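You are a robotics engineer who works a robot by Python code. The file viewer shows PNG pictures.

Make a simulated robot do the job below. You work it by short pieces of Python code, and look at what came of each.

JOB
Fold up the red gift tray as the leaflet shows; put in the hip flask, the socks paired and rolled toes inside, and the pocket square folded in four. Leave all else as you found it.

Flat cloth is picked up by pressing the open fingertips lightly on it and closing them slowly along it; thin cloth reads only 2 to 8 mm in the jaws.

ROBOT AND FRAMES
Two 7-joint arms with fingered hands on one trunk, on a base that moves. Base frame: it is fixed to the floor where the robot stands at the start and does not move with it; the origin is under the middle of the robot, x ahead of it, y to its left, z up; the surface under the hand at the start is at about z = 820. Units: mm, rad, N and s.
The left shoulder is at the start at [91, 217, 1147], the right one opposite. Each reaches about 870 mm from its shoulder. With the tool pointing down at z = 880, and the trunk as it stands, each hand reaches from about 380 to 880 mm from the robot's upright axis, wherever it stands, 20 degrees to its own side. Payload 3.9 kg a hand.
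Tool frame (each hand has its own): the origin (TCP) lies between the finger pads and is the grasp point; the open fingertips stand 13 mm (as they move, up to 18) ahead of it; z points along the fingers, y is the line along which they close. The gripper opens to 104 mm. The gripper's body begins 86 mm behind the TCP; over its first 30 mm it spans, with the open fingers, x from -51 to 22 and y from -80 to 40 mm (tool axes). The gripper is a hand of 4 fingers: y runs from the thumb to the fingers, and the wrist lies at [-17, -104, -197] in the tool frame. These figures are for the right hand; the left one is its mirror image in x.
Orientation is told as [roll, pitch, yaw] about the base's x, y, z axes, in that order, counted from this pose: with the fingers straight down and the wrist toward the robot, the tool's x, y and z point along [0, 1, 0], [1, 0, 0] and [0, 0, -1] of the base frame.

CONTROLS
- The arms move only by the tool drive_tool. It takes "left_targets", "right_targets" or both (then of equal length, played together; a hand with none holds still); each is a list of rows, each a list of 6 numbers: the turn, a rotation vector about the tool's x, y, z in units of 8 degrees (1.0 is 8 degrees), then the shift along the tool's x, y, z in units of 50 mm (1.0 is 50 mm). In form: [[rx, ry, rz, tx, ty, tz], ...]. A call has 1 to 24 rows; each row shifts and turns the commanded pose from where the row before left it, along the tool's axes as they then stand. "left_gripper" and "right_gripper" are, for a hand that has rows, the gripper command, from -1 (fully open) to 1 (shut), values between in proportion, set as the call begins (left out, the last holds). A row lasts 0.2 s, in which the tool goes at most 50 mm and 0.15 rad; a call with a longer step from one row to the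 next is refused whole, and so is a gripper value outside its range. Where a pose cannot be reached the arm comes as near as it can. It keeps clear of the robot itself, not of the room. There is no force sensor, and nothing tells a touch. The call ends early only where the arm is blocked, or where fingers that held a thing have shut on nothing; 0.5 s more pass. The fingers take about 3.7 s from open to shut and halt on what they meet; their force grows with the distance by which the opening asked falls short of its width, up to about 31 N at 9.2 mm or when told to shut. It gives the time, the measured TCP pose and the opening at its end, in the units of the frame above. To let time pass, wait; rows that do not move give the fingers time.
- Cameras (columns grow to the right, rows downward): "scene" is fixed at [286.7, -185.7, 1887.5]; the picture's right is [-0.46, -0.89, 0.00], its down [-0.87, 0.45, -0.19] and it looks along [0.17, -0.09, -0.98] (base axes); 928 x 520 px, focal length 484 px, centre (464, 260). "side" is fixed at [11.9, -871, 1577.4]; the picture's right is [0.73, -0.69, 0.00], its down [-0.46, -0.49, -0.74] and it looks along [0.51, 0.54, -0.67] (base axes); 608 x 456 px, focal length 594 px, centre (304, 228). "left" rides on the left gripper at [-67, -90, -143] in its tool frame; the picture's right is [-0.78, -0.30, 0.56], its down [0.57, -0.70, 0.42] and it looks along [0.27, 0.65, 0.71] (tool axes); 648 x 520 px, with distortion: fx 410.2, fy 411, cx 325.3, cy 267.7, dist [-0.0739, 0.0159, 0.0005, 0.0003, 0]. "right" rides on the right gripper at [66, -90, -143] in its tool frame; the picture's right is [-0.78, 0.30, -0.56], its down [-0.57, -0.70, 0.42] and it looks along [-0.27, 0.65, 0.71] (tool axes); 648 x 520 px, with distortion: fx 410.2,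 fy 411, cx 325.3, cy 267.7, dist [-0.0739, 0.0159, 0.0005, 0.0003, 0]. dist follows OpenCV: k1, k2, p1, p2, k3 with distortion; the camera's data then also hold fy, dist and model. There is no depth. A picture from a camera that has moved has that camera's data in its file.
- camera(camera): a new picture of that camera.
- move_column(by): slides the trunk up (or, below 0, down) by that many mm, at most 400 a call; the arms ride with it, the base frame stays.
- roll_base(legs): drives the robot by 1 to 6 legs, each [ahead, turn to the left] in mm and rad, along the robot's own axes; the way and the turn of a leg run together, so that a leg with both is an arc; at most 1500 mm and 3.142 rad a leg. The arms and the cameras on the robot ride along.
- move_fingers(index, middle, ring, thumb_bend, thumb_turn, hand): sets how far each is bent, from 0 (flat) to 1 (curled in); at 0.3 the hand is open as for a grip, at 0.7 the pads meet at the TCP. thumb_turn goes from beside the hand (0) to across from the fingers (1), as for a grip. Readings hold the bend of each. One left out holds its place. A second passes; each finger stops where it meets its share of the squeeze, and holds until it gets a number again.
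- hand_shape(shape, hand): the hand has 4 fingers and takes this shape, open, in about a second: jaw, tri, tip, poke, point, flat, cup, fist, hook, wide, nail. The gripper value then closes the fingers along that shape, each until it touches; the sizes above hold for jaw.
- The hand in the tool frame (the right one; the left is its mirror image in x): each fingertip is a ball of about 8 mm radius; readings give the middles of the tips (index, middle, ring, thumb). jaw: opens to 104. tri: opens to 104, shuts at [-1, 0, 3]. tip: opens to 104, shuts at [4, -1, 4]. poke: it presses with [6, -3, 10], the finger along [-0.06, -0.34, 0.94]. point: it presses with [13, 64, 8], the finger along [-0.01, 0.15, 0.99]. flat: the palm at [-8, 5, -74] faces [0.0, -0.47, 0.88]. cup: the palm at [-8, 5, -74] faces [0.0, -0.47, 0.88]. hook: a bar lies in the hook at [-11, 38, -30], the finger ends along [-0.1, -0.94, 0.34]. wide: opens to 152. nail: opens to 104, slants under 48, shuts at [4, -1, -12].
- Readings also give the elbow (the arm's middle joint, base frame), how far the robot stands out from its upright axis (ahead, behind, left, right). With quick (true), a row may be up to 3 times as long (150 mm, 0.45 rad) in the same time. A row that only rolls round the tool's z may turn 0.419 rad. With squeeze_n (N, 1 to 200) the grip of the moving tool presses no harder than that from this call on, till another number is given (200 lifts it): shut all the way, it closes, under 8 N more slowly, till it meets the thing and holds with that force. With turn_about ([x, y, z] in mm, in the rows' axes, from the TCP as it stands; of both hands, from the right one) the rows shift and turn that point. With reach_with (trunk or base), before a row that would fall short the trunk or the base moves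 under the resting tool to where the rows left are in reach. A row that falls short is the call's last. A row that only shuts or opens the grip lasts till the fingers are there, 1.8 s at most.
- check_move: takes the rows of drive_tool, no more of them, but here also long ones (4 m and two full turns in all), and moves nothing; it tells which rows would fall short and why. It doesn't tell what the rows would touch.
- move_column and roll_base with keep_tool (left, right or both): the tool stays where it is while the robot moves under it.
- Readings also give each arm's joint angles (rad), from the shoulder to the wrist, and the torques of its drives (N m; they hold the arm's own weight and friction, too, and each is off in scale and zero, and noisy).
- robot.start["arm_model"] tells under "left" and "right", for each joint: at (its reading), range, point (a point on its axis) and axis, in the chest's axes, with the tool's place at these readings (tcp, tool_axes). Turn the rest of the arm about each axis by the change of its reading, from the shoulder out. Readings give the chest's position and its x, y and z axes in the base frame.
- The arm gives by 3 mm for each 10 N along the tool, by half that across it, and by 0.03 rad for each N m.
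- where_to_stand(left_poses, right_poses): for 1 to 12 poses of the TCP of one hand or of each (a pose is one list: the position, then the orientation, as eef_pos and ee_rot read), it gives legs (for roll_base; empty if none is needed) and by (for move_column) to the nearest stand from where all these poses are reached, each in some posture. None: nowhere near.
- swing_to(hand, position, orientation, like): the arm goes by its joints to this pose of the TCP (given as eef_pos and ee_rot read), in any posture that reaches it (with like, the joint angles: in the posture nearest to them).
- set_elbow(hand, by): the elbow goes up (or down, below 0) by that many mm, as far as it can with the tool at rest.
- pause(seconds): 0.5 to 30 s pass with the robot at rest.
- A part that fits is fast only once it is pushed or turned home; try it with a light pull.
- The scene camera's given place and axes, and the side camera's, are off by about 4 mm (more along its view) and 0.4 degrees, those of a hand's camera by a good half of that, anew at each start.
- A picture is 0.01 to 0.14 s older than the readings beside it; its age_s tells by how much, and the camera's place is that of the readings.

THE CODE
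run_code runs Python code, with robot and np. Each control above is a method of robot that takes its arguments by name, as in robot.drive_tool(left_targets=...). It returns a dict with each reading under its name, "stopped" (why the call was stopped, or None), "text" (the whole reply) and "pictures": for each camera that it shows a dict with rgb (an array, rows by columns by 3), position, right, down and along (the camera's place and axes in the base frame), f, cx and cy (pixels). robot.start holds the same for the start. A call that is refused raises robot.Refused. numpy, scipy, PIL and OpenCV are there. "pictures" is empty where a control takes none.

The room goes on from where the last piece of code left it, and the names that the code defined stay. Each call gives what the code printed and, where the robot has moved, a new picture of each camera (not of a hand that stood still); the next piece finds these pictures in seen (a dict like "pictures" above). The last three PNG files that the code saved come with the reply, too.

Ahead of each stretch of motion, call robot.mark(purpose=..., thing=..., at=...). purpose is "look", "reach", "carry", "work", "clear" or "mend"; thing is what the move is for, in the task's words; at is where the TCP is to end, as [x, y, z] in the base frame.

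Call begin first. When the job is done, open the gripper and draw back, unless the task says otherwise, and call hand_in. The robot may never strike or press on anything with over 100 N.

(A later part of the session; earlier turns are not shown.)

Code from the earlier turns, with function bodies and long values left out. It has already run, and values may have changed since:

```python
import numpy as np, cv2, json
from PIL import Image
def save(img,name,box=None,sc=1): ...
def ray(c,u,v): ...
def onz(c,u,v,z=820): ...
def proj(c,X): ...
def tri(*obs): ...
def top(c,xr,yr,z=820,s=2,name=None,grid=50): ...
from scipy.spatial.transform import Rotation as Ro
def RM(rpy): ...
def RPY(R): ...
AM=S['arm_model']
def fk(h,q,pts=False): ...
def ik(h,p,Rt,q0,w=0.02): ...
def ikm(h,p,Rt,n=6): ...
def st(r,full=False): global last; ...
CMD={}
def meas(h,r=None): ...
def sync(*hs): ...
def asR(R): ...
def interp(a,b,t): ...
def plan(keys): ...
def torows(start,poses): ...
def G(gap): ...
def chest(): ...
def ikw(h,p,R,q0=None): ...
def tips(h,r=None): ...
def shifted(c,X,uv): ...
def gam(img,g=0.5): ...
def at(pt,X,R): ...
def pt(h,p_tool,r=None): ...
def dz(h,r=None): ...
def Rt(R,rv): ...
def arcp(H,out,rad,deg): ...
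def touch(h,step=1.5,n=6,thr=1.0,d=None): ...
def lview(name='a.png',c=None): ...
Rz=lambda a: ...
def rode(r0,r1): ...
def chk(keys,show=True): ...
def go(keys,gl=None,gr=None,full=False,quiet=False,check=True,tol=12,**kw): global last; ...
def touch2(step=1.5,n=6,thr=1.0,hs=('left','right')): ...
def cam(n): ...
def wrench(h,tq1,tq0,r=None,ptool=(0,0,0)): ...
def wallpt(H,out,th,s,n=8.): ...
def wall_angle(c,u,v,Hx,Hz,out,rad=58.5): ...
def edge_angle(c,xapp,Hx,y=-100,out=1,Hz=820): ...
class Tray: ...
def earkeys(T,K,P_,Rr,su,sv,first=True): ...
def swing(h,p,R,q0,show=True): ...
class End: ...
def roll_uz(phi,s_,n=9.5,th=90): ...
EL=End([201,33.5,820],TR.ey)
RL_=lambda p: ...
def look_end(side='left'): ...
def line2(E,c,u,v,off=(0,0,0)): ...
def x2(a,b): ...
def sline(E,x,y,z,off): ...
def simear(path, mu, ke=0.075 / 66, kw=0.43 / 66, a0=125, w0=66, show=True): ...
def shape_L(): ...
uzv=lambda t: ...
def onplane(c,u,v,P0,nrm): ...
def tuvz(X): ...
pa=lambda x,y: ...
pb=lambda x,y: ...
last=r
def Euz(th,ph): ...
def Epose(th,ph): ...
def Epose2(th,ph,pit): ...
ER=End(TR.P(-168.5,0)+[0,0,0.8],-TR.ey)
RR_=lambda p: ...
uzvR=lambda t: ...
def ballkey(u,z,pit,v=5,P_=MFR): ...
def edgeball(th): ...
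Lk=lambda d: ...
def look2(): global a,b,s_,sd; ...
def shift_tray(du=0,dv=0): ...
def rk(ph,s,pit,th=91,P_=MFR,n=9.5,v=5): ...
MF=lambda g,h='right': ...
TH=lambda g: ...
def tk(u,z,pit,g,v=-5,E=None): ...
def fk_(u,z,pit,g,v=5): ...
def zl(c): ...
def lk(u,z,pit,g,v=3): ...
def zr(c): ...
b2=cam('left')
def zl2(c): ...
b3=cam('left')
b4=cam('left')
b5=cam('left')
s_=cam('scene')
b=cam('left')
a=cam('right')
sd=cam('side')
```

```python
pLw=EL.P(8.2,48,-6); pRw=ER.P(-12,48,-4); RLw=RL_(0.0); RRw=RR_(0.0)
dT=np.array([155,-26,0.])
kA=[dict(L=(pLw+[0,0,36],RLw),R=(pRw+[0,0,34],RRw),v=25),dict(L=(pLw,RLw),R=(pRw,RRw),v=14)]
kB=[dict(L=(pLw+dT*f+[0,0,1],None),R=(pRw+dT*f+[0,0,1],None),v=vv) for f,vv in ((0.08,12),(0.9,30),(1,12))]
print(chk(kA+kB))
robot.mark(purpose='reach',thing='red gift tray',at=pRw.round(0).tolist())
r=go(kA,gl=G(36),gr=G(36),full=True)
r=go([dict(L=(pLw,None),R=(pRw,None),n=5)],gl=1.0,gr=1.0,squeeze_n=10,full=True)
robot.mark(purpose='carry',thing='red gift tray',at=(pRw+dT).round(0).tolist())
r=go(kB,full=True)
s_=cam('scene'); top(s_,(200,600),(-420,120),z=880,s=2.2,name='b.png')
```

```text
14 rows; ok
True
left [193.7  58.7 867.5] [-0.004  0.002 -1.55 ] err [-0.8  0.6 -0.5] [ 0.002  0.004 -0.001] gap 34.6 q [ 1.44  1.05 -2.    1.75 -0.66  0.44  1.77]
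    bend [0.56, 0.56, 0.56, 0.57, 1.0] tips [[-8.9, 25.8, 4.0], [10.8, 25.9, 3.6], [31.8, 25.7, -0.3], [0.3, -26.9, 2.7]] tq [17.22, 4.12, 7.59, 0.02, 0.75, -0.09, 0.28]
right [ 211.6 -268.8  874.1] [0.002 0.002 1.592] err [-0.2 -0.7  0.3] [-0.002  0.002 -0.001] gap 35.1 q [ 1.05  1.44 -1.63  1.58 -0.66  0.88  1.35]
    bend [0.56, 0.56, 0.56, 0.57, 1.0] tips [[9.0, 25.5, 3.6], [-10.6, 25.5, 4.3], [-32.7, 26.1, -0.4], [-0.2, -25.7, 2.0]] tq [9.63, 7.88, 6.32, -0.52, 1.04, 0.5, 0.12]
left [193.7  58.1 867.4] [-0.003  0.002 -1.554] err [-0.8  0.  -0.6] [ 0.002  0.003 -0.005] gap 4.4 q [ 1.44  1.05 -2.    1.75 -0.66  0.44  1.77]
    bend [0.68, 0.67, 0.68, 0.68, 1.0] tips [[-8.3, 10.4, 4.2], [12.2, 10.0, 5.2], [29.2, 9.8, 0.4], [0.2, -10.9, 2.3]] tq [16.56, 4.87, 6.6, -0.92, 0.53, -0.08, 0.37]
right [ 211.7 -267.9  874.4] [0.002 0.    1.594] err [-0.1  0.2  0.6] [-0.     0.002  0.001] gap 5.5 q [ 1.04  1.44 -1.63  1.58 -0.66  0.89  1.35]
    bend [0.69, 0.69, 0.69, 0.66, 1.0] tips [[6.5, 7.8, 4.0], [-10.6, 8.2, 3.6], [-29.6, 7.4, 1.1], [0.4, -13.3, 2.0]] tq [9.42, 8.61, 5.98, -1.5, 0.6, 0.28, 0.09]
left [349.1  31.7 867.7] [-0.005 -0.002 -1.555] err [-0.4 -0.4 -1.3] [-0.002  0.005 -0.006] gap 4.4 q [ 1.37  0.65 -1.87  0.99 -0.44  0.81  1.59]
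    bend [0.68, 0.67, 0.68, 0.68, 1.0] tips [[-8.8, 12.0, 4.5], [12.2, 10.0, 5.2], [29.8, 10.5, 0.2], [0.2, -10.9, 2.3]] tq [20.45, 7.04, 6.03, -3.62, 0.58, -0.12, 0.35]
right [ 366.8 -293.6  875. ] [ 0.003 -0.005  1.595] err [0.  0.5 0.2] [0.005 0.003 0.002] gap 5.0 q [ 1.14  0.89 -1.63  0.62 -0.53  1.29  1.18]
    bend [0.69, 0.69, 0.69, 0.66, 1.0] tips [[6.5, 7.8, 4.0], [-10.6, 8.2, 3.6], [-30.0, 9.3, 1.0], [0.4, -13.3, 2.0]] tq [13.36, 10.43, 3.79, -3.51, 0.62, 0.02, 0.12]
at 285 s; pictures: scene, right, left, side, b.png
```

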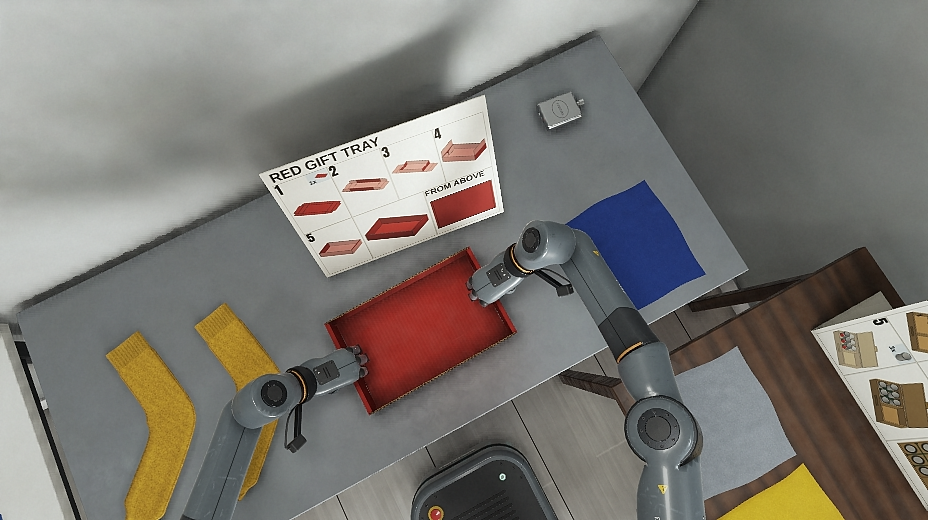

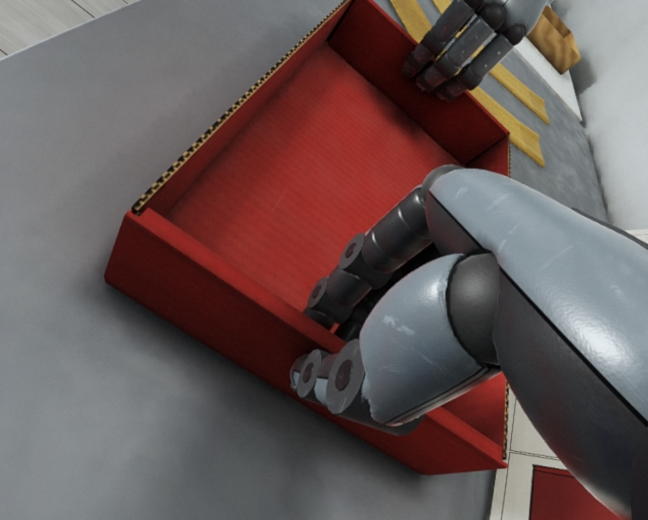

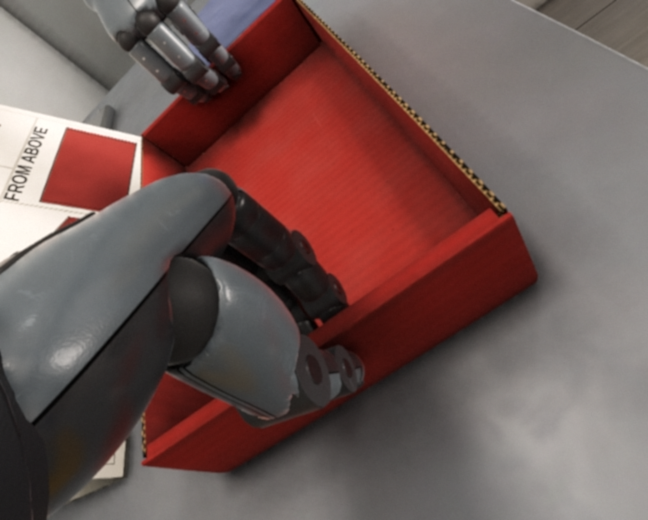

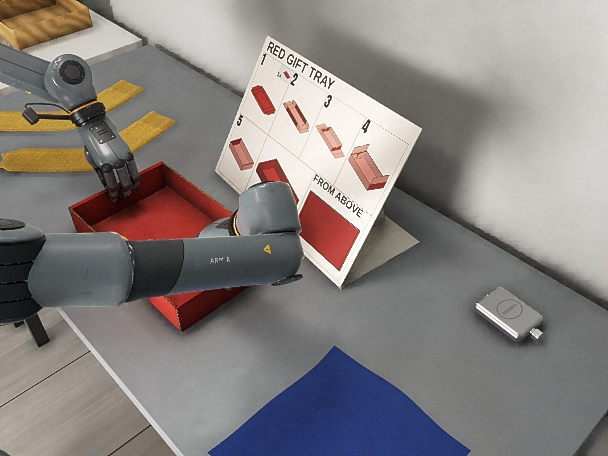

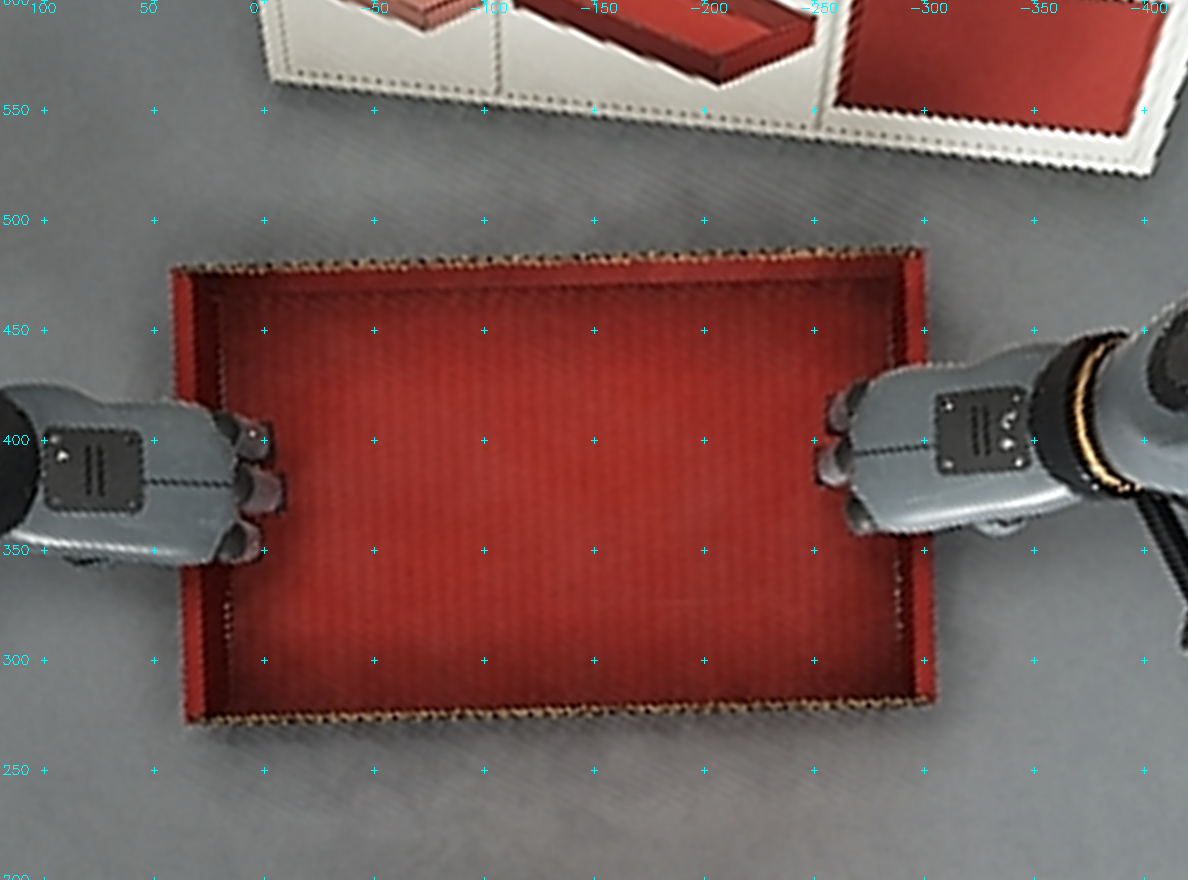

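```python
a0=seen['right']; b0=seen['left']
robot.mark(purpose='clear',thing='red gift tray',at=(CMD['right'][0]+[0,0,40]).round(0).tolist())
r=go([dict(L=(CMD['left'][0],None),R=(CMD['right'][0],None),n=2),dict(L=(CMD['left'][0]+[0,0,36],None),R=(CMD['right'][0]+[0,0,36],None),n=3)],gl=G(40),gr=G(40))
a=cam('right'); b=cam('left'); s_=cam('scene')
f1=lambda c,box:cv2.resize(gam(c['rgb'],0.5)[box[1]:box[3],box[0]:box[2]],None,fx=4,fy=4,interpolation=cv2.INTER_CUBIC)
Image.fromarray(np.hstack([f1(a0,(310,20,470,180)),f1(a,(310,20,470,180))])).save('a.png')
Image.fromarray(np.hstack([f1(b0,(180,20,340,180)),f1(b,(180,20,340,180))])).save('c.png')
top(s_,(200,600),(-420,120),z=880,s=2.2,name='b.png')
```

```text
left [348.8  32.  903.9] [-0.004  0.002 -1.552] err [-0.7 -0.1 -1.1] [ 0.002  0.004 -0.003] gap 39.1 q [ 1.44  0.71 -1.87  1.07 -0.46  0.82  1.65]
right [ 366.2 -295.6  910.5] [ 0.002 -0.002  1.592] err [-0.6 -1.5 -0.3] [ 0.002  0.002 -0.001] gap 40.7 q [ 1.19  0.97 -1.62  0.72 -0.56  1.3   1.25]
at 288 s; pictures: scene, right, left, side, a.png, c.png, b.png
```

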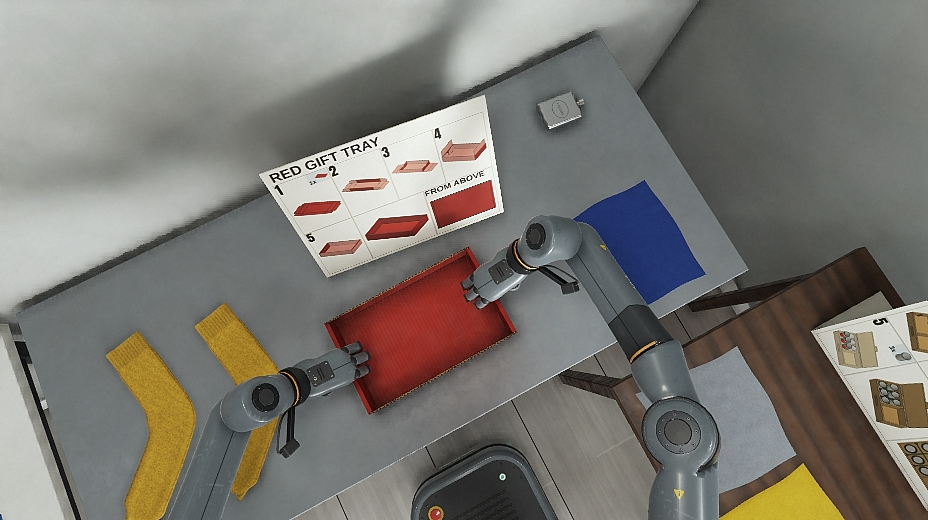

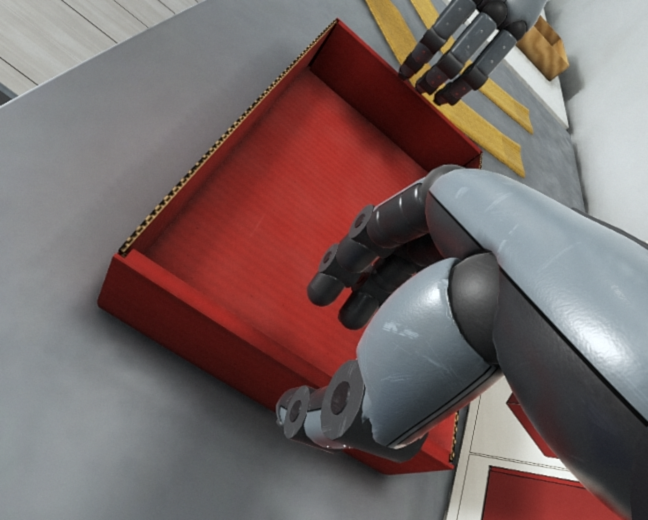

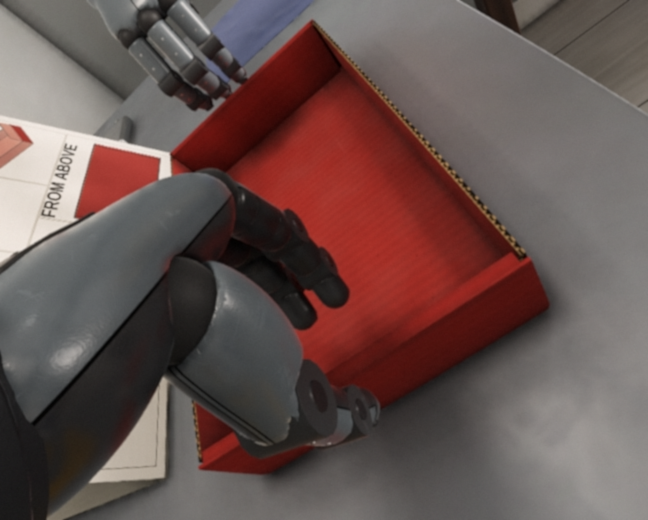

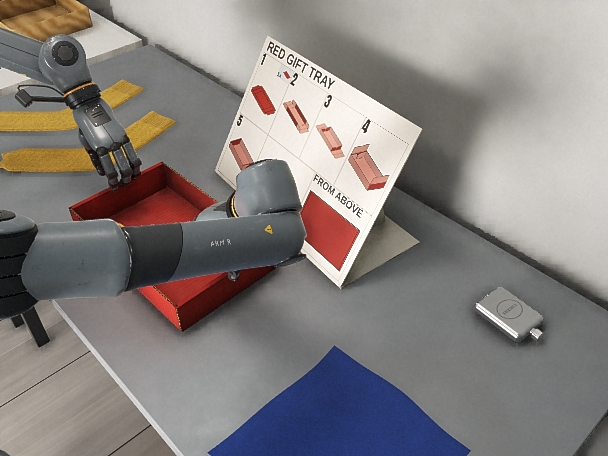

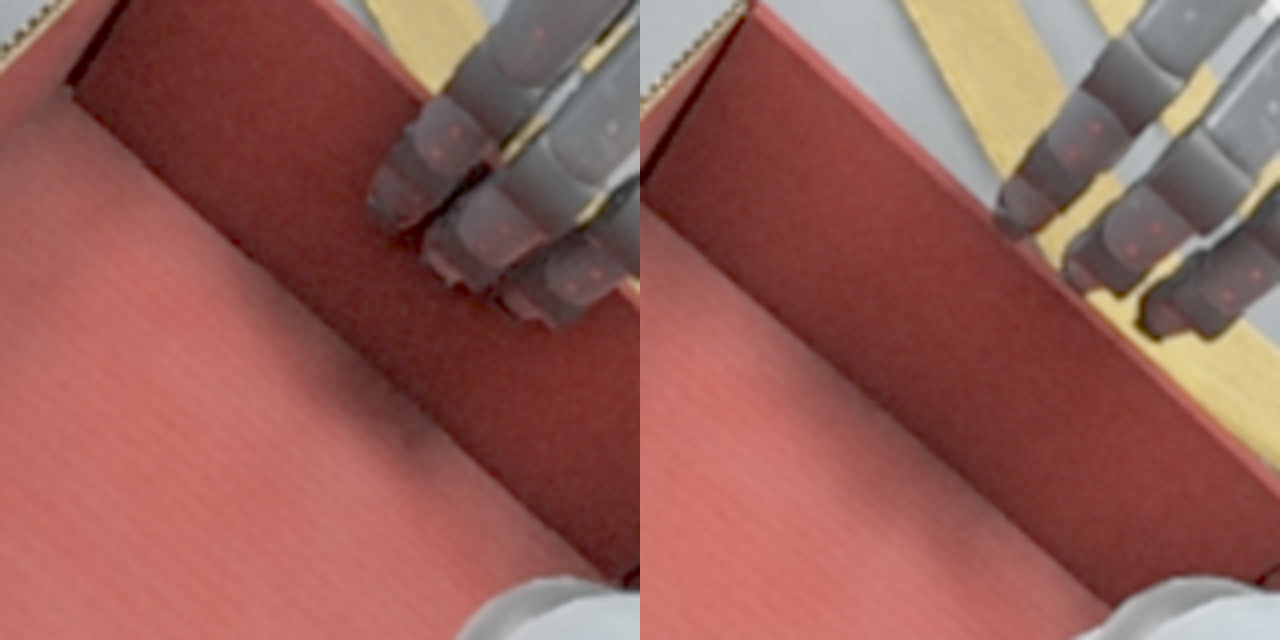

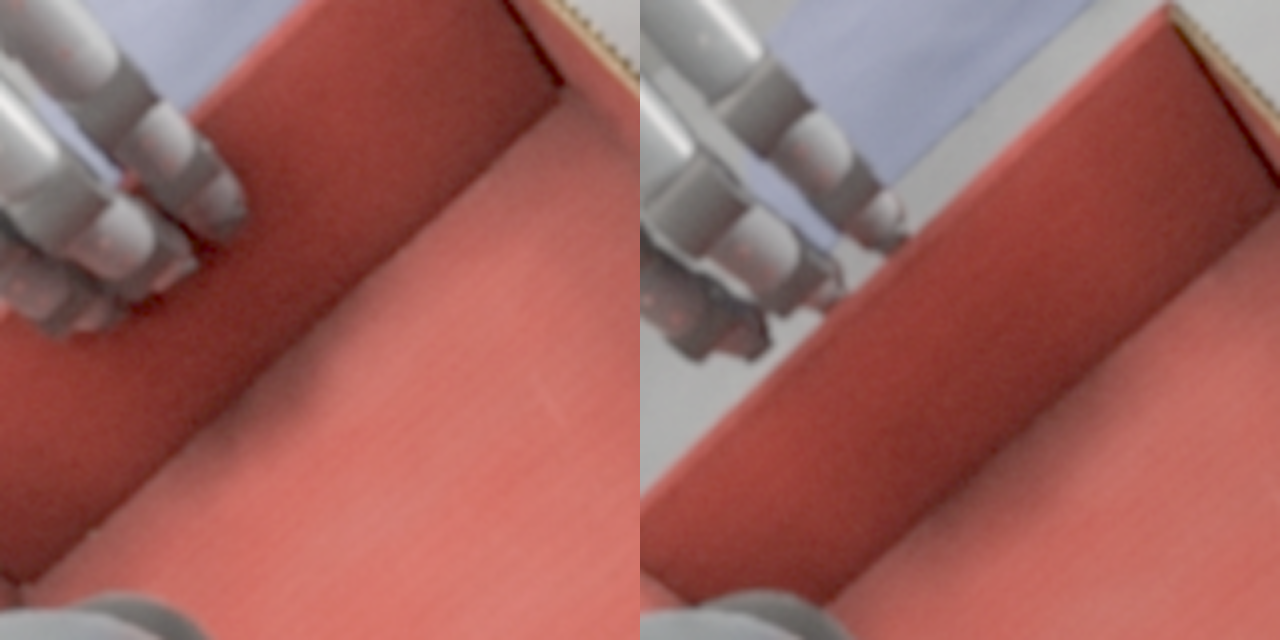

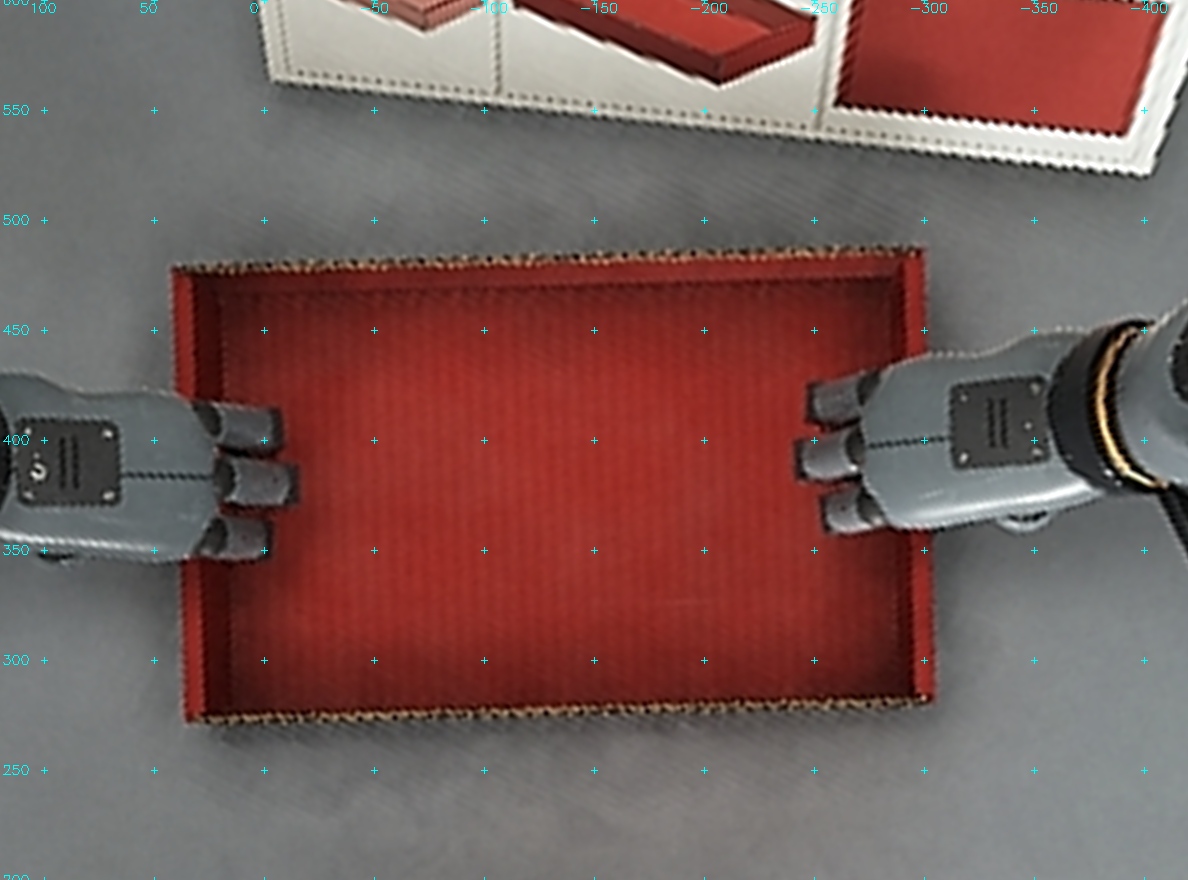

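```python
print(robot.start['arm_model']['right']['range'])
def cont(h,poses,q=None,n=10,c=None,show=True):
    q=np.array(last[h+'_joint angles'] if q is None else q,float); cc,A=chest() if c is None else c; prev=poses[0]; out=[]
    for P_ in poses[1:]:
        mgs=[];es=[]
        for i in range(n):
            p_,R_=interp(prev,(np.array(P_[0],float),asR(P_[1])),(i+1)/n); q,e,mg=ik(h,A.T@(p_-cc),A.T@R_,q); mgs.append(mg); es.append(e)
        prev=(p_,R_); out.append(q.copy())
        if show: print(h,p_.round(0),q.round(2),'err %.1f margin %.2f'%(max(es),min(mgs)))
    return out
cont('right',[CMD['right'],([300,-300,1000],[0,0,0.8]),([280,-320,1000],[0,0,0]),([280,-320,1000],[0,0,-0.6])])
cont('left',[CMD['left'],([300,150,1000],[0,0,-0.8]),([280,250,1000],[0,0,0]),([280,250,1000],[0,0,0.6])])
w=robot.where_to_stand(right_poses=[[690,-645,838,0,0,-0.09],[690,-645,930,0,0,-0.09],[420,-130,845,0,0,0]]); print(w['text'][:600])
```

```text
[[-1.15192, 2.96706], [-0.40143, 2.56563], [-2.56563, 2.56563], [0.03491, 2.51327], [-2.86234, 2.86234], [-2.00713, 2.00713], [-3.00197, 3.00197]]
right [ 300. -300. 1000.] [ 1.22  1.61 -1.53  1.63 -0.86  0.69  2.26] err 0.0 margin 0.74
right [ 280. -320. 1000.] [ 2.06  1.63 -2.57  1.74 -0.94  0.33  3.  ] err 0.2 margin 0.00
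right [ 280. -320. 1000.] [ 0.77  1.54 -0.99  2.25  0.79 -1.35  1.67] err 0.5 margin 0.00
left [ 300.  150. 1000.] [ 1.75  1.33 -2.04  1.75 -0.97  0.45  2.69] err 0.0 margin 0.31
left [ 280.  250. 1000.] [ 2.04  1.47 -2.57  1.77 -0.81  0.24  3.  ] err 0.3 margin 0.00
left [ 280.  250. 1000.] [ 1.14  1.42 -1.34  2.27  0.81 -1.43  1.85] err 0.5 margin 0.00
legs: [[0.0, -0.38], [403.9, 0.0], [0.0, 0.38]]
by: 0.0
at 288 s; pictures: scene, side
```

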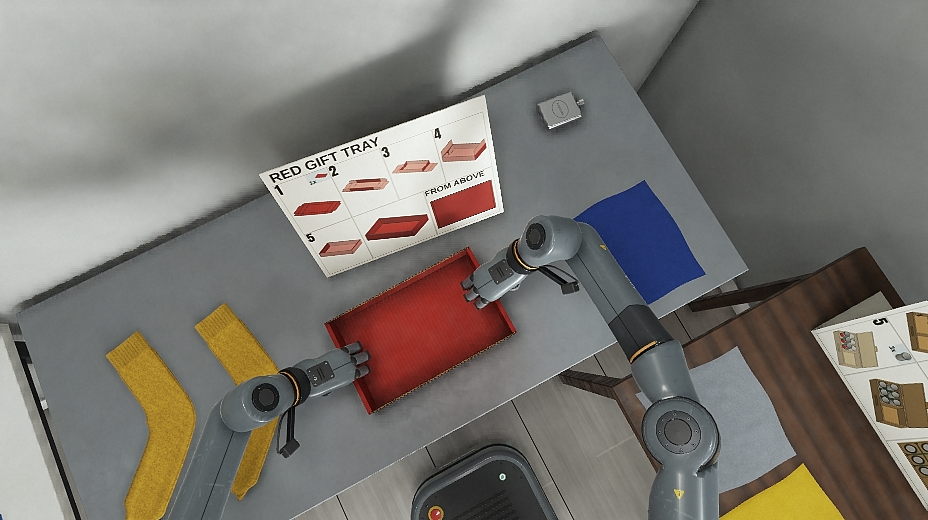

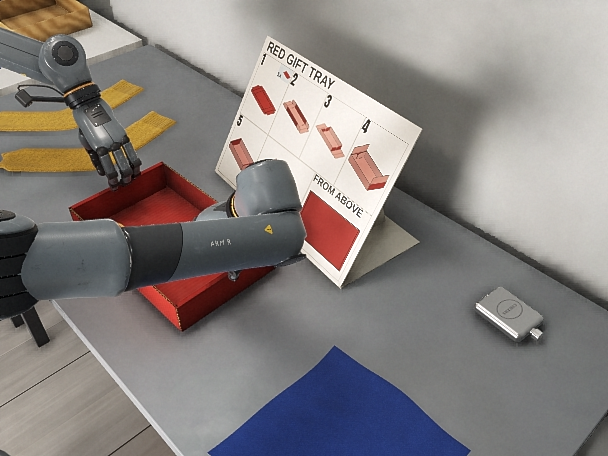

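```python
def stand(x,y,hd,z): return (np.array([x-4.5*np.cos(hd),y-4.5*np.sin(hd),z]),Ro.from_rotvec([0,0,hd]).as_matrix())
def test(h,c,poses,q0):
    cc,A=c; q=np.array(q0,float); o_=[]
    for p_,R_ in poses:
        q,e,mg=ik(h,A.T@(np.array(p_,float)-cc),A.T@asR(R_),q); o_.append((q.round(2).tolist(),round(float(e),3),round(float(mg),2)))
    return o_
qR=[1.2,0.9,-1.6,0.8,-1.3,1.2,2.3]
for S_ in [(-10,-140,0,1130),(-10,-140,0.15,1130),(-10,-170,0,1130),(-10,-170,0.15,1130),(-20,-170,0.15,1180),(0,-150,0.2,1180),(-10,-200,0,1230),(-10,-200,0.2,1230)]:
    o_=test('right',stand(*S_),[([685,-645,835],[0,0,-0.09]),([670,-630,930],[0,0,0.0]),([500,-350,960],[0,0,0.8]),([385,-100,842],[0,0,1.6])],qR)
    print(S_); [print('   ',x) for x in o_]
```

```text
(-10, -140, 0, 1130)
    ([1.29, 1.22, -1.92, 0.79, -0.65, 0.52, 2.69], 0.001, 0.31)
    ([1.47, 1.39, -1.88, 0.97, -0.82, 0.66, 2.75], 0.001, 0.25)
    ([1.57, 1.68, -1.71, 1.93, -1.07, 0.69, 2.68], 0.001, 0.32)
    ([1.61, 0.94, -1.89, 1.91, -1.0, 0.44, 2.35], 0.0, 0.61)
(-10, -140, 0.15, 1130)
    ([1.21, 1.48, -1.91, 0.95, -0.6, 0.45, 2.65], 0.001, 0.35)
    ([1.35, 1.65, -1.79, 1.09, -0.86, 0.65, 2.75], 0.001, 0.25)
    ([0.6, 1.95, -0.79, 2.01, -0.99, 0.67, 2.63], 0.001, 0.37)
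    ([0.49, 0.8, -0.62, 1.99, -1.83, 1.24, 2.57], 0.0, 0.43)
(-10, -170, 0, 1130)
    ([1.4, 1.22, -2.06, 0.91, -0.65, 0.44, 2.79], 0.001, 0.22)
    ([1.56, 1.39, -1.98, 1.06, -0.86, 0.62, 2.85], 0.001, 0.15)
    ([1.7, 1.61, -1.82, 1.94, -1.11, 0.65, 2.78], 0.001, 0.22)
    ([1.71, 0.82, -1.97, 1.87, -0.88, 0.36, 2.33], 0.0, 0.59)
(-10, -170, 0.15, 1130)
    ([1.34, 1.48, -2.04, 1.05, -0.67, 0.4, 2.77], 0.001, 0.23)
    ([1.44, 1.66, -1.86, 1.18, -0.95, 0.62, 2.87], 0.001, 0.13)
    ([1.29, 1.88, -1.43, 2.05, -1.14, 0.69, 2.79], 0.001, 0.21)
    ([1.7, 1.02, -2.02, 1.98, -1.0, 0.33, 2.45], 0.001, 0.53)
(-20, -170, 0.15, 1180)
    ([1.2, 1.36, -2.02, 0.94, -0.47, 0.34, 2.62], 0.001, 0.39)
    ([1.37, 1.57, -1.93, 1.12, -0.8, 0.51, 2.78], 0.001, 0.23)
    ([1.33, 1.8, -1.62, 2.0, -1.18, 0.56, 2.76], 0.001, 0.24)
    ([1.56, 0.95, -1.99, 1.88, -1.05, 0.3, 2.4], 0.001, 0.57)
(0, -150, 0.2, 1180)
    ([1.1, 1.51, -1.94, 1.04, -0.42, 0.31, 2.52], 0.001, 0.49)
    ([1.22, 1.72, -1.8, 1.19, -0.78, 0.5, 2.71], 0.001, 0.29)
    ([-0.04, 2.17, -0.44, 2.11, -0.58, 0.34, 2.28], 0.0, 0.39)
    ([0.29, 0.7, -0.54, 1.98, -1.99, 1.25, 2.49], 0.0, 0.51)
(-10, -200, 0, 1230)
    ([1.26, 1.04, -2.15, 0.83, -0.37, 0.26, 2.62], 0.001, 0.38)
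    ([1.5, 1.26, -2.18, 1.1, -0.64, 0.36, 2.78], 0.001, 0.22)
    ([1.79, 1.36, -2.2, 1.9, -1.09, 0.29, 2.8], 0.002, 0.21)
    ([1.53, 0.58, -2.02, 1.64, -0.89, 0.24, 2.27], 0.0, 0.54)
(-10, -200, 0.2, 1230)
    ([1.18, 1.37, -2.16, 1.09, -0.13, 0.13, 2.38], 0.001, 0.41)
    ([1.37, 1.6, -2.07, 1.25, -0.76, 0.34, 2.8], 0.002, 0.2)
    ([1.3, 1.77, -1.69, 2.04, -1.36, 0.43, 2.93], 0.002, 0.07)
    ([1.59, 0.8, -2.19, 1.84, -0.74, 0.06, 2.17], 0.001, 0.37)
at 288 s; pictures: none, as the robot has not moved
```

```python
qR2=[1.0,0.9,-1.2,1.0,1.1,-1.0,1.0]
for S_ in [(-10,-140,0.2,1230),(-10,-140,0.3,1230),(-10,-150,0.2,1200),(-10,-140,0.2,1150)]:
    o_=test('right',stand(*S_),[([685,-645,835],[0,0,-0.09]),([670,-630,930],[0,0,0.0]),([500,-350,960],[0,0,0.0]),([420,-120,842],[0,0,0.03]),([385,-100,842],[0,0,1.6])],qR2)
    print(S_); [print('   ',x) for x in o_]
print([onz(s_,*uv,zz).round(0) for uv,zz in (((812,330),795),((880,294),795),((928,302),1000),((905,520),795))], onz(s_,612,385,790).round(0), onz(s_,563,378,0).round(0))
```

```text
(-10, -140, 0.2, 1230)
    ([0.48, 1.28, -0.81, 1.11, 1.34, -0.53, 0.27], 0.0, 1.08)
    ([0.31, 1.46, -0.52, 1.39, 1.38, -0.7, 0.23], 0.0, 1.1)
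    ([-0.14, 0.73, -0.1, 2.4, 0.34, -1.52, 0.71], 0.001, 0.11)
    ([-0.13, 0.17, -0.78, 2.07, -0.48, -1.45, 0.89], 0.0, 0.44)
    ([0.2, 0.7, -0.73, 2.2, 0.91, -1.18, -0.42], 0.0, 0.31)
(-10, -140, 0.3, 1230)
    ([0.28, 1.4, -0.72, 1.17, 1.41, -0.47, 0.29], 0.0, 1.14)
    ([-0.02, 1.57, -0.29, 1.42, 1.48, -0.62, 0.23], 0.0, 0.99)
    ([-0.28, 0.65, 0.05, 2.46, 0.32, -1.52, 0.65], 0.001, 0.05)
    ([-0.23, 0.17, -0.7, 2.13, -0.51, -1.44, 0.88], 0.0, 0.38)
    ([0.02, 0.68, -0.58, 2.26, 0.86, -1.23, -0.46], 0.0, 0.25)
(-10, -150, 0.2, 1200)
    ([0.5, 1.38, -0.87, 1.23, 1.33, -0.54, 0.37], 0.0, 1.19)
    ([0.34, 1.55, -0.55, 1.45, 1.42, -0.71, 0.28], 0.0, 1.02)
    ([-0.09, 0.99, -0.12, 2.46, 0.51, -1.5, 0.92], 0.001, 0.06)
    ([-0.1, 0.11, -0.78, 2.1, -0.49, -1.54, 0.84], 0.0, 0.41)
    ([0.25, 0.7, -0.72, 2.24, 0.93, -1.24, -0.35], 0.0, 0.27)
(-10, -140, 0.2, 1150)
    ([0.49, 1.46, -0.77, 1.28, 1.39, -0.63, 0.32], 0.0, 1.11)
    ([0.3, 1.57, -0.39, 1.45, 1.46, -0.84, 0.22], 0.0, 1.0)
    ([-0.53, 1.78, 0.36, 2.49, 0.93, -1.05, 1.32], 0.001, 0.02)
    ([-1.15, 2.57, 0.81, 2.5, 0.61, -0.98, 2.23], 0.21, 0.0)
    ([-1.15, 2.57, 0.86, 2.37, 1.5, -0.16, 0.04], 0.104, 0.0)
[array([ -18., -904.,  795.]), array([  -22., -1088.,   795.]), array([ -16., -988., 1000.]), array([-430., -848.,  795.])] [  83. -447.  790.] [  43. -482.    0.]
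at 288 s; pictures: none, as the robot has not moved
```

```python
c=cam('scene'); save(c['rgb'],'scene.png',None,2) if False else None
from PIL import Image
Image.fromarray(c['rgb']).resize((1856,1040),Image.LANCZOS).save('scene.png')
s=cam('side'); Image.fromarray(s['rgb']).resize((1216,912),Image.LANCZOS).save('side.png')
```

```text
at 288 s; pictures: scene.png, side.png
```

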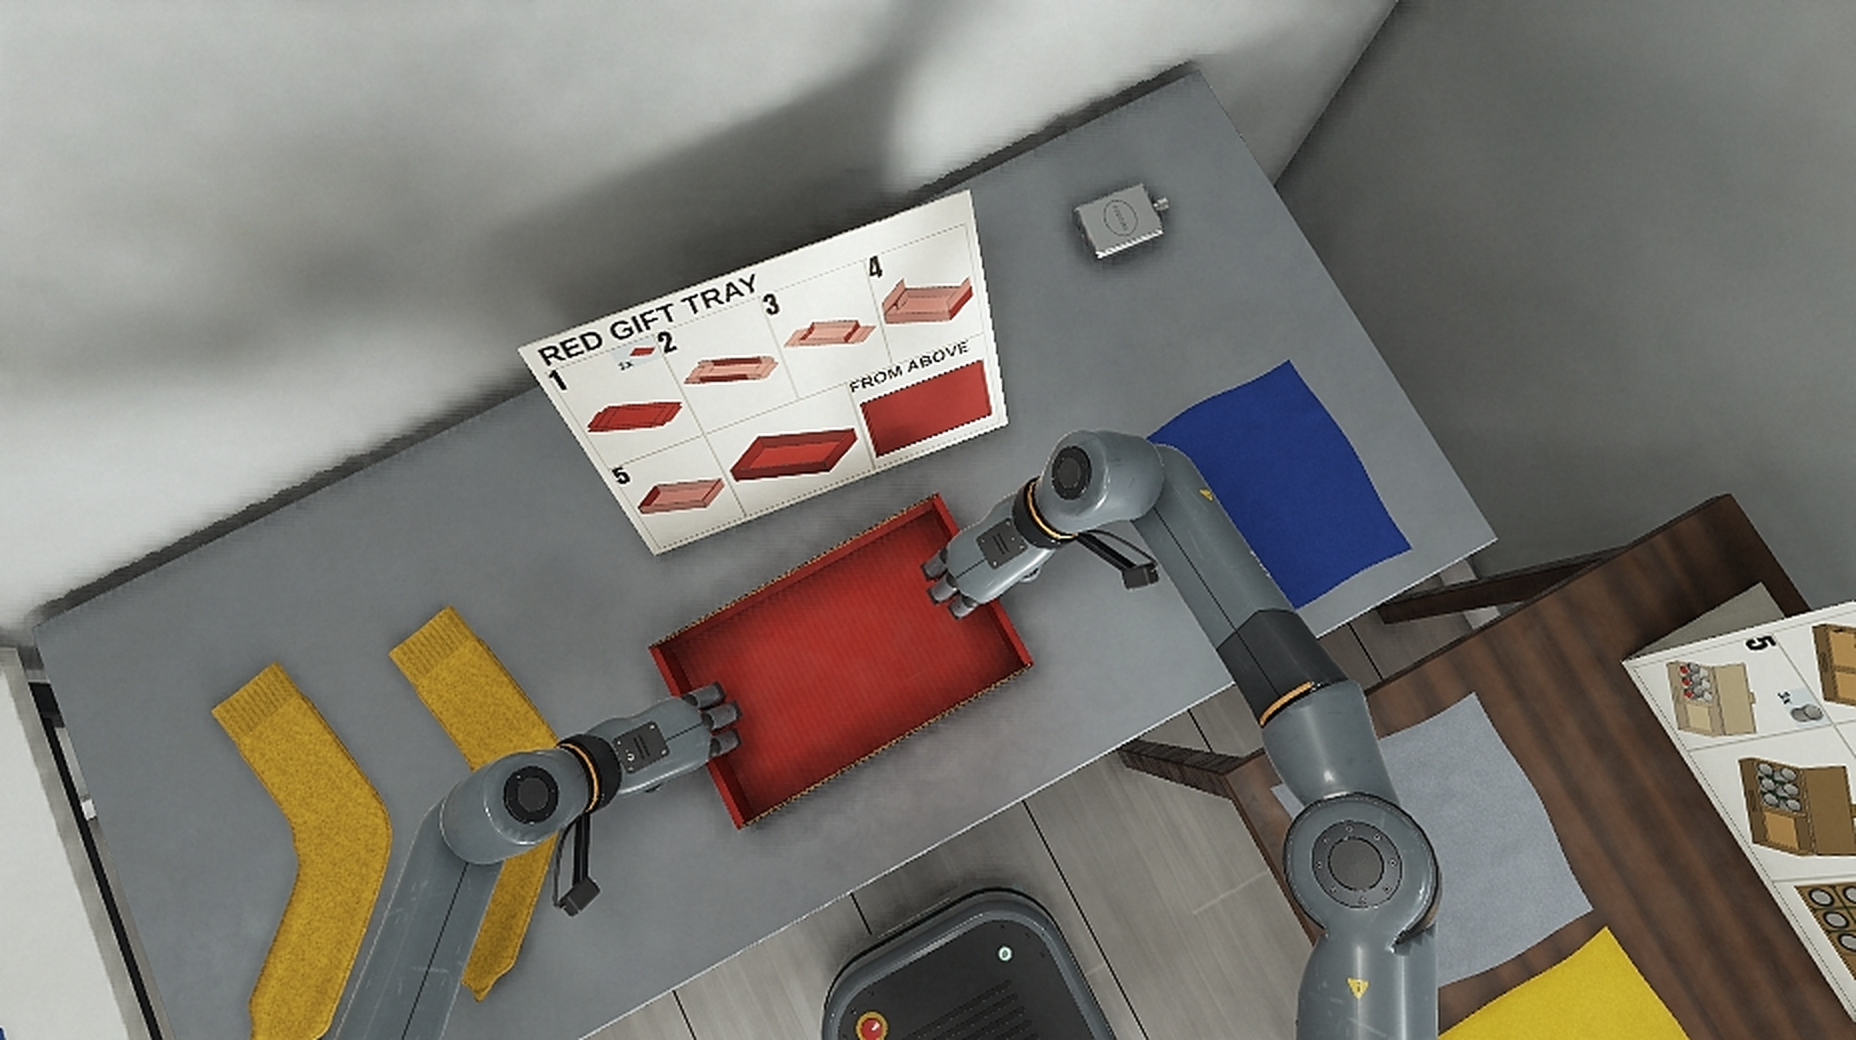

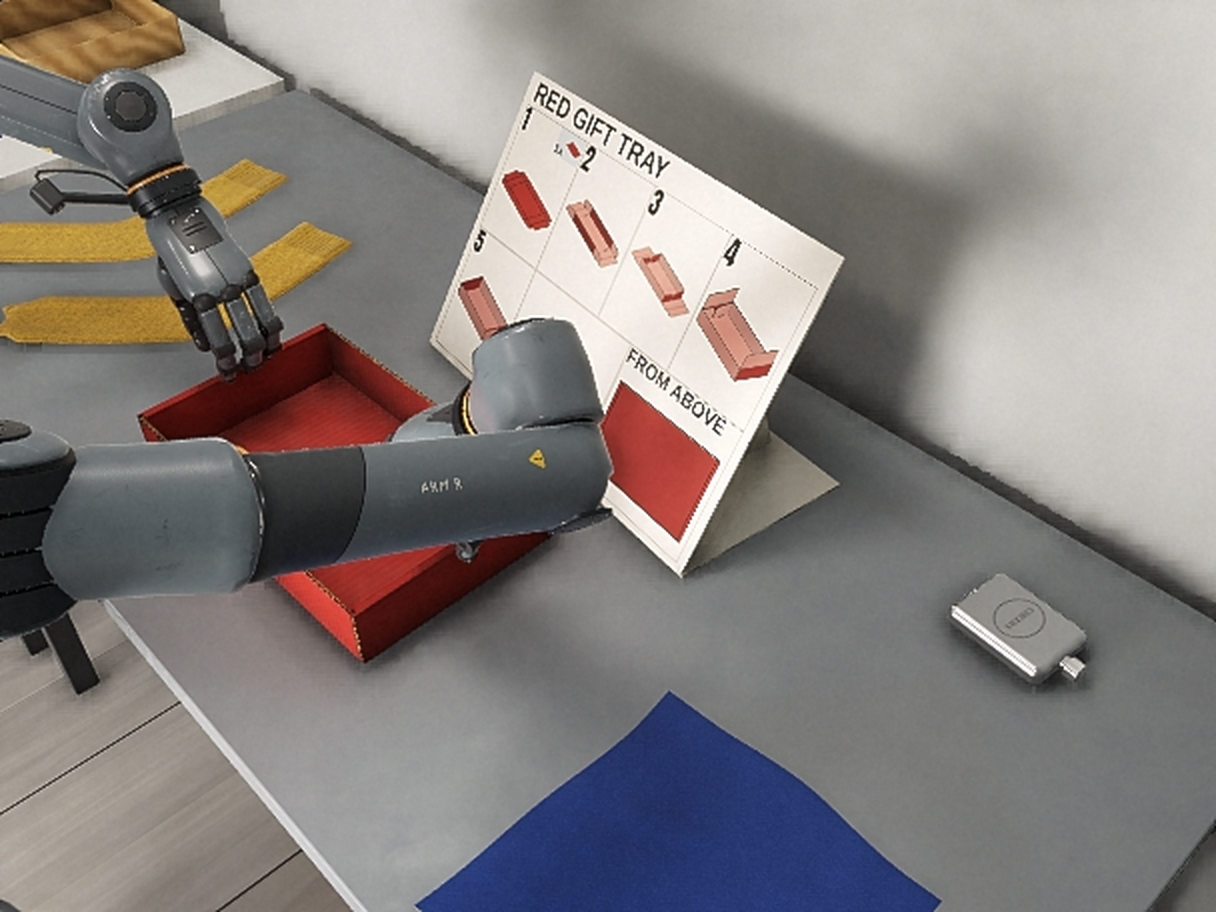

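```python
st(last,True)
print([k for k in last.keys()])
for h in ('left','right'):
    print(h,[np.round(j['range'],2).tolist() for j in robot.start['arm_model'][h]['joints']] if 'joints' in robot.start['arm_model'][h] else robot.start['arm_model'][h].keys())
```

```text
left [348.8  32.  903.9] [-0.004  0.002 -1.552] jaw gap 39.1 q [ 1.44  0.71 -1.87  1.07 -0.46  0.82  1.65]
    bend [0.54, 0.55, 0.55, 0.55, 1.0] tips [[-9.3, 27.5, 4.0], [11.1, 28.2, 3.4], [32.2, 28.2, -0.5], [-0.1, -28.8, 3.6]] tq [20.91, 4.39, 7.3, -2.66, 1.16, -0.02, 0.3] elb [98.1, 314.9, 1229.8]
right [ 366.2 -295.6  910.5] [ 0.002 -0.002  1.592] jaw gap 40.7 q [ 1.19  0.97 -1.62  0.72 -0.56  1.3   1.25]
    bend [0.54, 0.54, 0.55, 0.54, 1.0] tips [[8.6, 28.3, 3.9], [-11.0, 28.5, 4.4], [-31.7, 28.0, -0.5], [-0.2, -29.0, 3.4]] tq [13.34, 6.93, 4.9, -2.54, 1.41, 0.69, -0.01] elb [53.1, -395.7, 1199.0]
base [-262.3, -3.5, 0.004] chest [-264.2, -1.5, 1228.8] t 287.8
['stopped', 'text', 'clock', 'left_eef_pos', 'left_ee_rot', 'left_finger_gap', 'left_shape', 'left_bend', 'left_fingertips', 'left_joint angles', 'left_joint torques', 'left_elbow', 'right_eef_pos', 'right_ee_rot', 'right_finger_gap', 'right_shape', 'right_bend', 'right_fingertips', 'right_joint angles', 'right_joint torques', 'right_elbow', "left joints allow a turn about the tool's z of", "right joints allow a turn about the tool's z of", 'trunk travel left (down, up)', 'robot x, y, heading', 'stands out', 'chest position', 'chest axes', 'pictures']
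left dict_keys(['at', 'range', 'point', 'axis', 'slides', 'tcp', 'tool_axes'])
right dict_keys(['at', 'range', 'point', 'axis', 'slides', 'tcp', 'tool_axes'])
at 288 s; pictures: none, as the robot has not moved
```

```python
for h in ('left','right'): print(h,np.round(AM[h]['range'],2).tolist(), np.round(robot.start[h+'_joint angles'],2), robot.start[h+'_eef_pos'], robot.start[h+'_ee_rot'])
def swingp(h,qa,qb,c=None):
    c,A=chest() if c is None else c
    for t in np.linspace(0,1,9):
        q=np.array(qa)+(np.array(qb)-np.array(qa))*t
        p,R,Pn,Ax=fk(h,q,True); p=c+A@p; R=A@R
        camo=np.array([66 if h=='right' else -67,-90,-143])
        print('  t%.2f tcp'%t,p.round(0),'z',R[:,2].round(2),'wrist',(c+A@Pn[5]).round(0),'elbow',(c+A@Pn[3]).round(0),'cam',(p+R@camo).round(0))
qa,e,mg=ikw('right',(340,-310,985),RM([0,0,1.3])); print(qa.round(2),e,mg)
qb,e,mg=ikw('right',(170,-450,1000),RM([0,0,-0.29]),[0.31,1.46,-0.52,1.9,1.38,-0.9,0.23]); print(qb.round(2),e,mg)
swingp('right',qa,qb)
qa,e,mg=ikw('left',(320,50,985),RM([0,0,-1.3])); print(qa.round(2),e,mg)
qb,e,mg=ikw('left',(170,330,1000),RM([0,0,0]),[1.14,1.42,-1.34,2.27,0.81,-1.43,1.85]); print(qb.round(2),e,mg)
swingp('left',qa,qb)
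qb,e,mg=ikw('left',(170,330,1000),RM([0,0,0]),robot.start['left_joint angles']); print(qb.round(2),e,mg)
swingp('left',qa,qb)
```

```text
left [[-1.15, 2.97], [-0.4, 2.57], [-2.57, 2.57], [0.03, 2.51], [-2.86, 2.86], [-2.01, 2.01], [-3.0, 3.0]] [ 1.53  0.63 -1.19  1.78 -2.13  1.56 -1.71] [496.1, -78.2, 958.3] [-0.002, 0.005, -0.003]
right [[-1.15, 2.97], [-0.4, 2.57], [-2.57, 2.57], [0.03, 2.51], [-2.86, 2.86], [-2.01, 2.01], [-3.0, 3.0]] [ 0.53  2.38 -1.21  2.1  -0.56  0.25  2.51] [424.5, -456.9, 925.3] [0.002, -0.005, -0.002]
[ 1.12  1.3  -1.36  1.16 -0.74  1.14  1.67] 2.3672386203018936e-05 0.8717491896382381
[-0.45  1.01  0.4   2.34  0.78 -1.32  0.65] 0.0005905556042361503 0.17026326805381187
  t0.00 tcp [ 340. -310.  985.] z [ 0.  0. -1.] wrist [ 328. -415. 1182.] elbow [  -8. -459. 1237.] cam [ 252. -379. 1128.]
  t0.12 tcp [ 380. -235. 1007.] z [ 0.25  0.25 -0.93] wrist [ 313. -385. 1159.] elbow [ -19. -463. 1204.] cam [ 255. -328. 1101.]
  t0.25 tcp [ 411. -207. 1046.] z [ 0.47  0.38 -0.8 ] wrist [ 292. -368. 1146.] elbow [ -37. -468. 1172.] cam [ 257. -289. 1096.]
  t0.38 tcp [ 430. -227. 1079.] z [ 0.62  0.37 -0.69] wrist [ 266. -365. 1142.] elbow [ -63. -473. 1143.] cam [ 257. -273. 1105.]
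  t0.50 tcp [ 430. -279. 1088.] z [ 0.69  0.27 -0.68] wrist [ 236. -373. 1144.] elbow [ -95. -477. 1119.] cam [ 251. -278. 1118.]
  t0.62 tcp [ 404. -341. 1074.] z [ 0.65  0.15 -0.75] wrist [ 200. -389. 1150.] elbow [-134. -479. 1101.] cam [ 236. -299. 1128.]
  t0.75 tcp [ 349. -395. 1046.] z [ 0.5   0.07 -0.86] wrist [ 159. -409. 1161.] elbow [-176. -479. 1091.] cam [ 206. -325. 1133.]
  t0.88 tcp [ 269. -431. 1017.] z [ 0.28  0.02 -0.96] wrist [ 113. -426. 1177.] elbow [-222. -477. 1089.] cam [ 161. -348. 1137.]
  t1.00 tcp [ 170. -450. 1000.] z [-0.  0. -1.] wrist [  65. -436. 1197.] elbow [-269. -472. 1096.] cam [ 103. -361. 1143.]
[ 1.46  1.   -1.66  1.43 -0.85  0.74  2.2 ] 0.00013807845038629093 0.806888865301866
[ 0.05  2.41 -0.66  2.48  0.38 -0.27  1.84] 0.00173857075940343 0.02976055507177966
  t0.00 tcp [320.  50. 985.] z [-0. -0. -1.] wrist [ 308.  155. 1182.] elbow [  64.  381. 1267.] cam [ 231.  119. 1128.]
  t0.12 tcp [ 316.   78. 1000.] z [-0.01 -0.22 -0.98] wrist [ 287.  221. 1169.] elbow [  25.  429. 1248.] cam [ 218.  161. 1129.]
  t0.25 tcp [ 316.  123. 1018.] z [ 0.04 -0.37 -0.93] wrist [ 258.  282. 1164.] elbow [ -24.  466. 1242.] cam [ 202.  203. 1135.]
  t0.38 tcp [ 312.  177. 1034.] z [ 0.12 -0.43 -0.89] wrist [ 222.  333. 1166.] elbow [ -74.  491. 1250.] cam [ 183.  242. 1145.]
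  t0.50 tcp [ 300.  230. 1045.] z [ 0.19 -0.43 -0.88] wrist [ 183.  369. 1175.] elbow [-122.  502. 1273.] cam [ 163.  272. 1157.]
  t0.62 tcp [ 280.  274. 1050.] z [ 0.23 -0.36 -0.9 ] wrist [ 146.  387. 1188.] elbow [-159.  501. 1307.] cam [ 142.  289. 1167.]
  t0.75 tcp [ 253.  304. 1045.] z [ 0.21 -0.26 -0.94] wrist [ 115.  388. 1199.] elbow [-183.  487. 1349.] cam [ 123.  291. 1170.]
  t0.88 tcp [ 218.  322. 1028.] z [ 0.14 -0.14 -0.98] wrist [  89.  373. 1203.] elbow [-190.  462. 1393.] cam [ 104.  282. 1163.]
  t1.00 tcp [ 170.  330. 1000.] z [ 0. -0. -1.] wrist [  66.  347. 1196.] elbow [-179.  429. 1433.] cam [  80.  263. 1143.]
[ 0.59  2.14 -0.89  2.25 -1.71  0.52 -2.45] 0.0005220510660990825 0.2682348080564787
  t0.00 tcp [320.  50. 985.] z [-0. -0. -1.] wrist [ 308.  155. 1182.] elbow [  64.  381. 1267.] cam [ 231.  119. 1128.]
  t0.12 tcp [334. 107. 977.] z [ 0.39  0.03 -0.92] wrist [ 287.  201. 1174.] elbow [  35.  418. 1258.] cam [ 230.  202. 1092.]
  t0.25 tcp [345. 157. 983.] z [ 0.71 -0.06 -0.7 ] wrist [ 261.  243. 1171.] elbow [  -0.  449. 1255.] cam [ 246.  276. 1077.]
  t0.38 tcp [346. 196. 999.] z [ 0.86 -0.25 -0.44] wrist [ 231.  279. 1171.] elbow [ -38.  473. 1258.] cam [ 268.  330. 1093.]
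  t0.50 tcp [ 331.  224. 1017.] z [ 0.81 -0.52 -0.29] wrist [ 198.  308. 1175.] elbow [ -77.  490. 1269.] cam [ 277.  353. 1133.]
  t0.62 tcp [ 300.  244. 1026.] z [ 0.59 -0.73 -0.34] wrist [ 163.  330. 1180.] elbow [-115.  499. 1286.] cam [ 263.  340. 1175.]
  t0.75 tcp [ 258.  263. 1022.] z [ 0.32 -0.75 -0.59] wrist [ 129.  343. 1187.] elbow [-149.  499. 1310.] cam [ 221.  303. 1196.]
  t0.88 tcp [ 212.  291. 1010.] z [ 0.09 -0.48 -0.87] wrist [  97.  348. 1192.] elbow [-178.  492. 1338.] cam [ 156.  268. 1181.]
  t1.00 tcp [ 170.  330. 1000.] z [-0.  0. -1.] wrist [  66.  347. 1196.] elbow [-200.  476. 1370.] cam [  80.  263. 1143.]
at 288 s; pictures: none, as the robot has not moved
```

```python
sync()
ks=[dict(L=((320,60,975),RM([0,0,-1.3])),R=((335,-315,980),RM([0,0,1.3]))),dict(L=((170,330,1000),RM([0,0,-0.3])),R=((170,-450,1000),RM([0,0,-0.29])))]
chk(ks)
print(last["left joints allow a turn about the tool's z of"],last["right joints allow a turn about the tool's z of"])
qs=cont('right',[CMD['right'],ks[0]['R'],ks[1]['R']])
qs=cont('left',[CMD['left'],ks[0]['L'],ks[1]['L']])
print(robot.check_move.__doc__)
```

```text
15 rows; ok
[0.698, -1.047] [1.222, -0.349]
right [ 335. -315.  980.] [ 1.08  1.31 -1.32  1.17 -0.76  1.14  1.66] err 0.0 margin 0.70
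right [ 170. -450. 1000.] [ 0.6   2.29 -1.23  2.4   0.77 -0.42  1.42] err 0.0 margin 0.11
left [320.  60. 975.] [ 1.41  1.01 -1.61  1.42 -0.88  0.75  2.18] err 0.0 margin 0.82
left [ 170.  330. 1000.] [ 0.1   2.33 -0.72  2.26 -0.42  0.11  2.33] err 0.0 margin 0.03
None
at 288 s; pictures: scene, side
```

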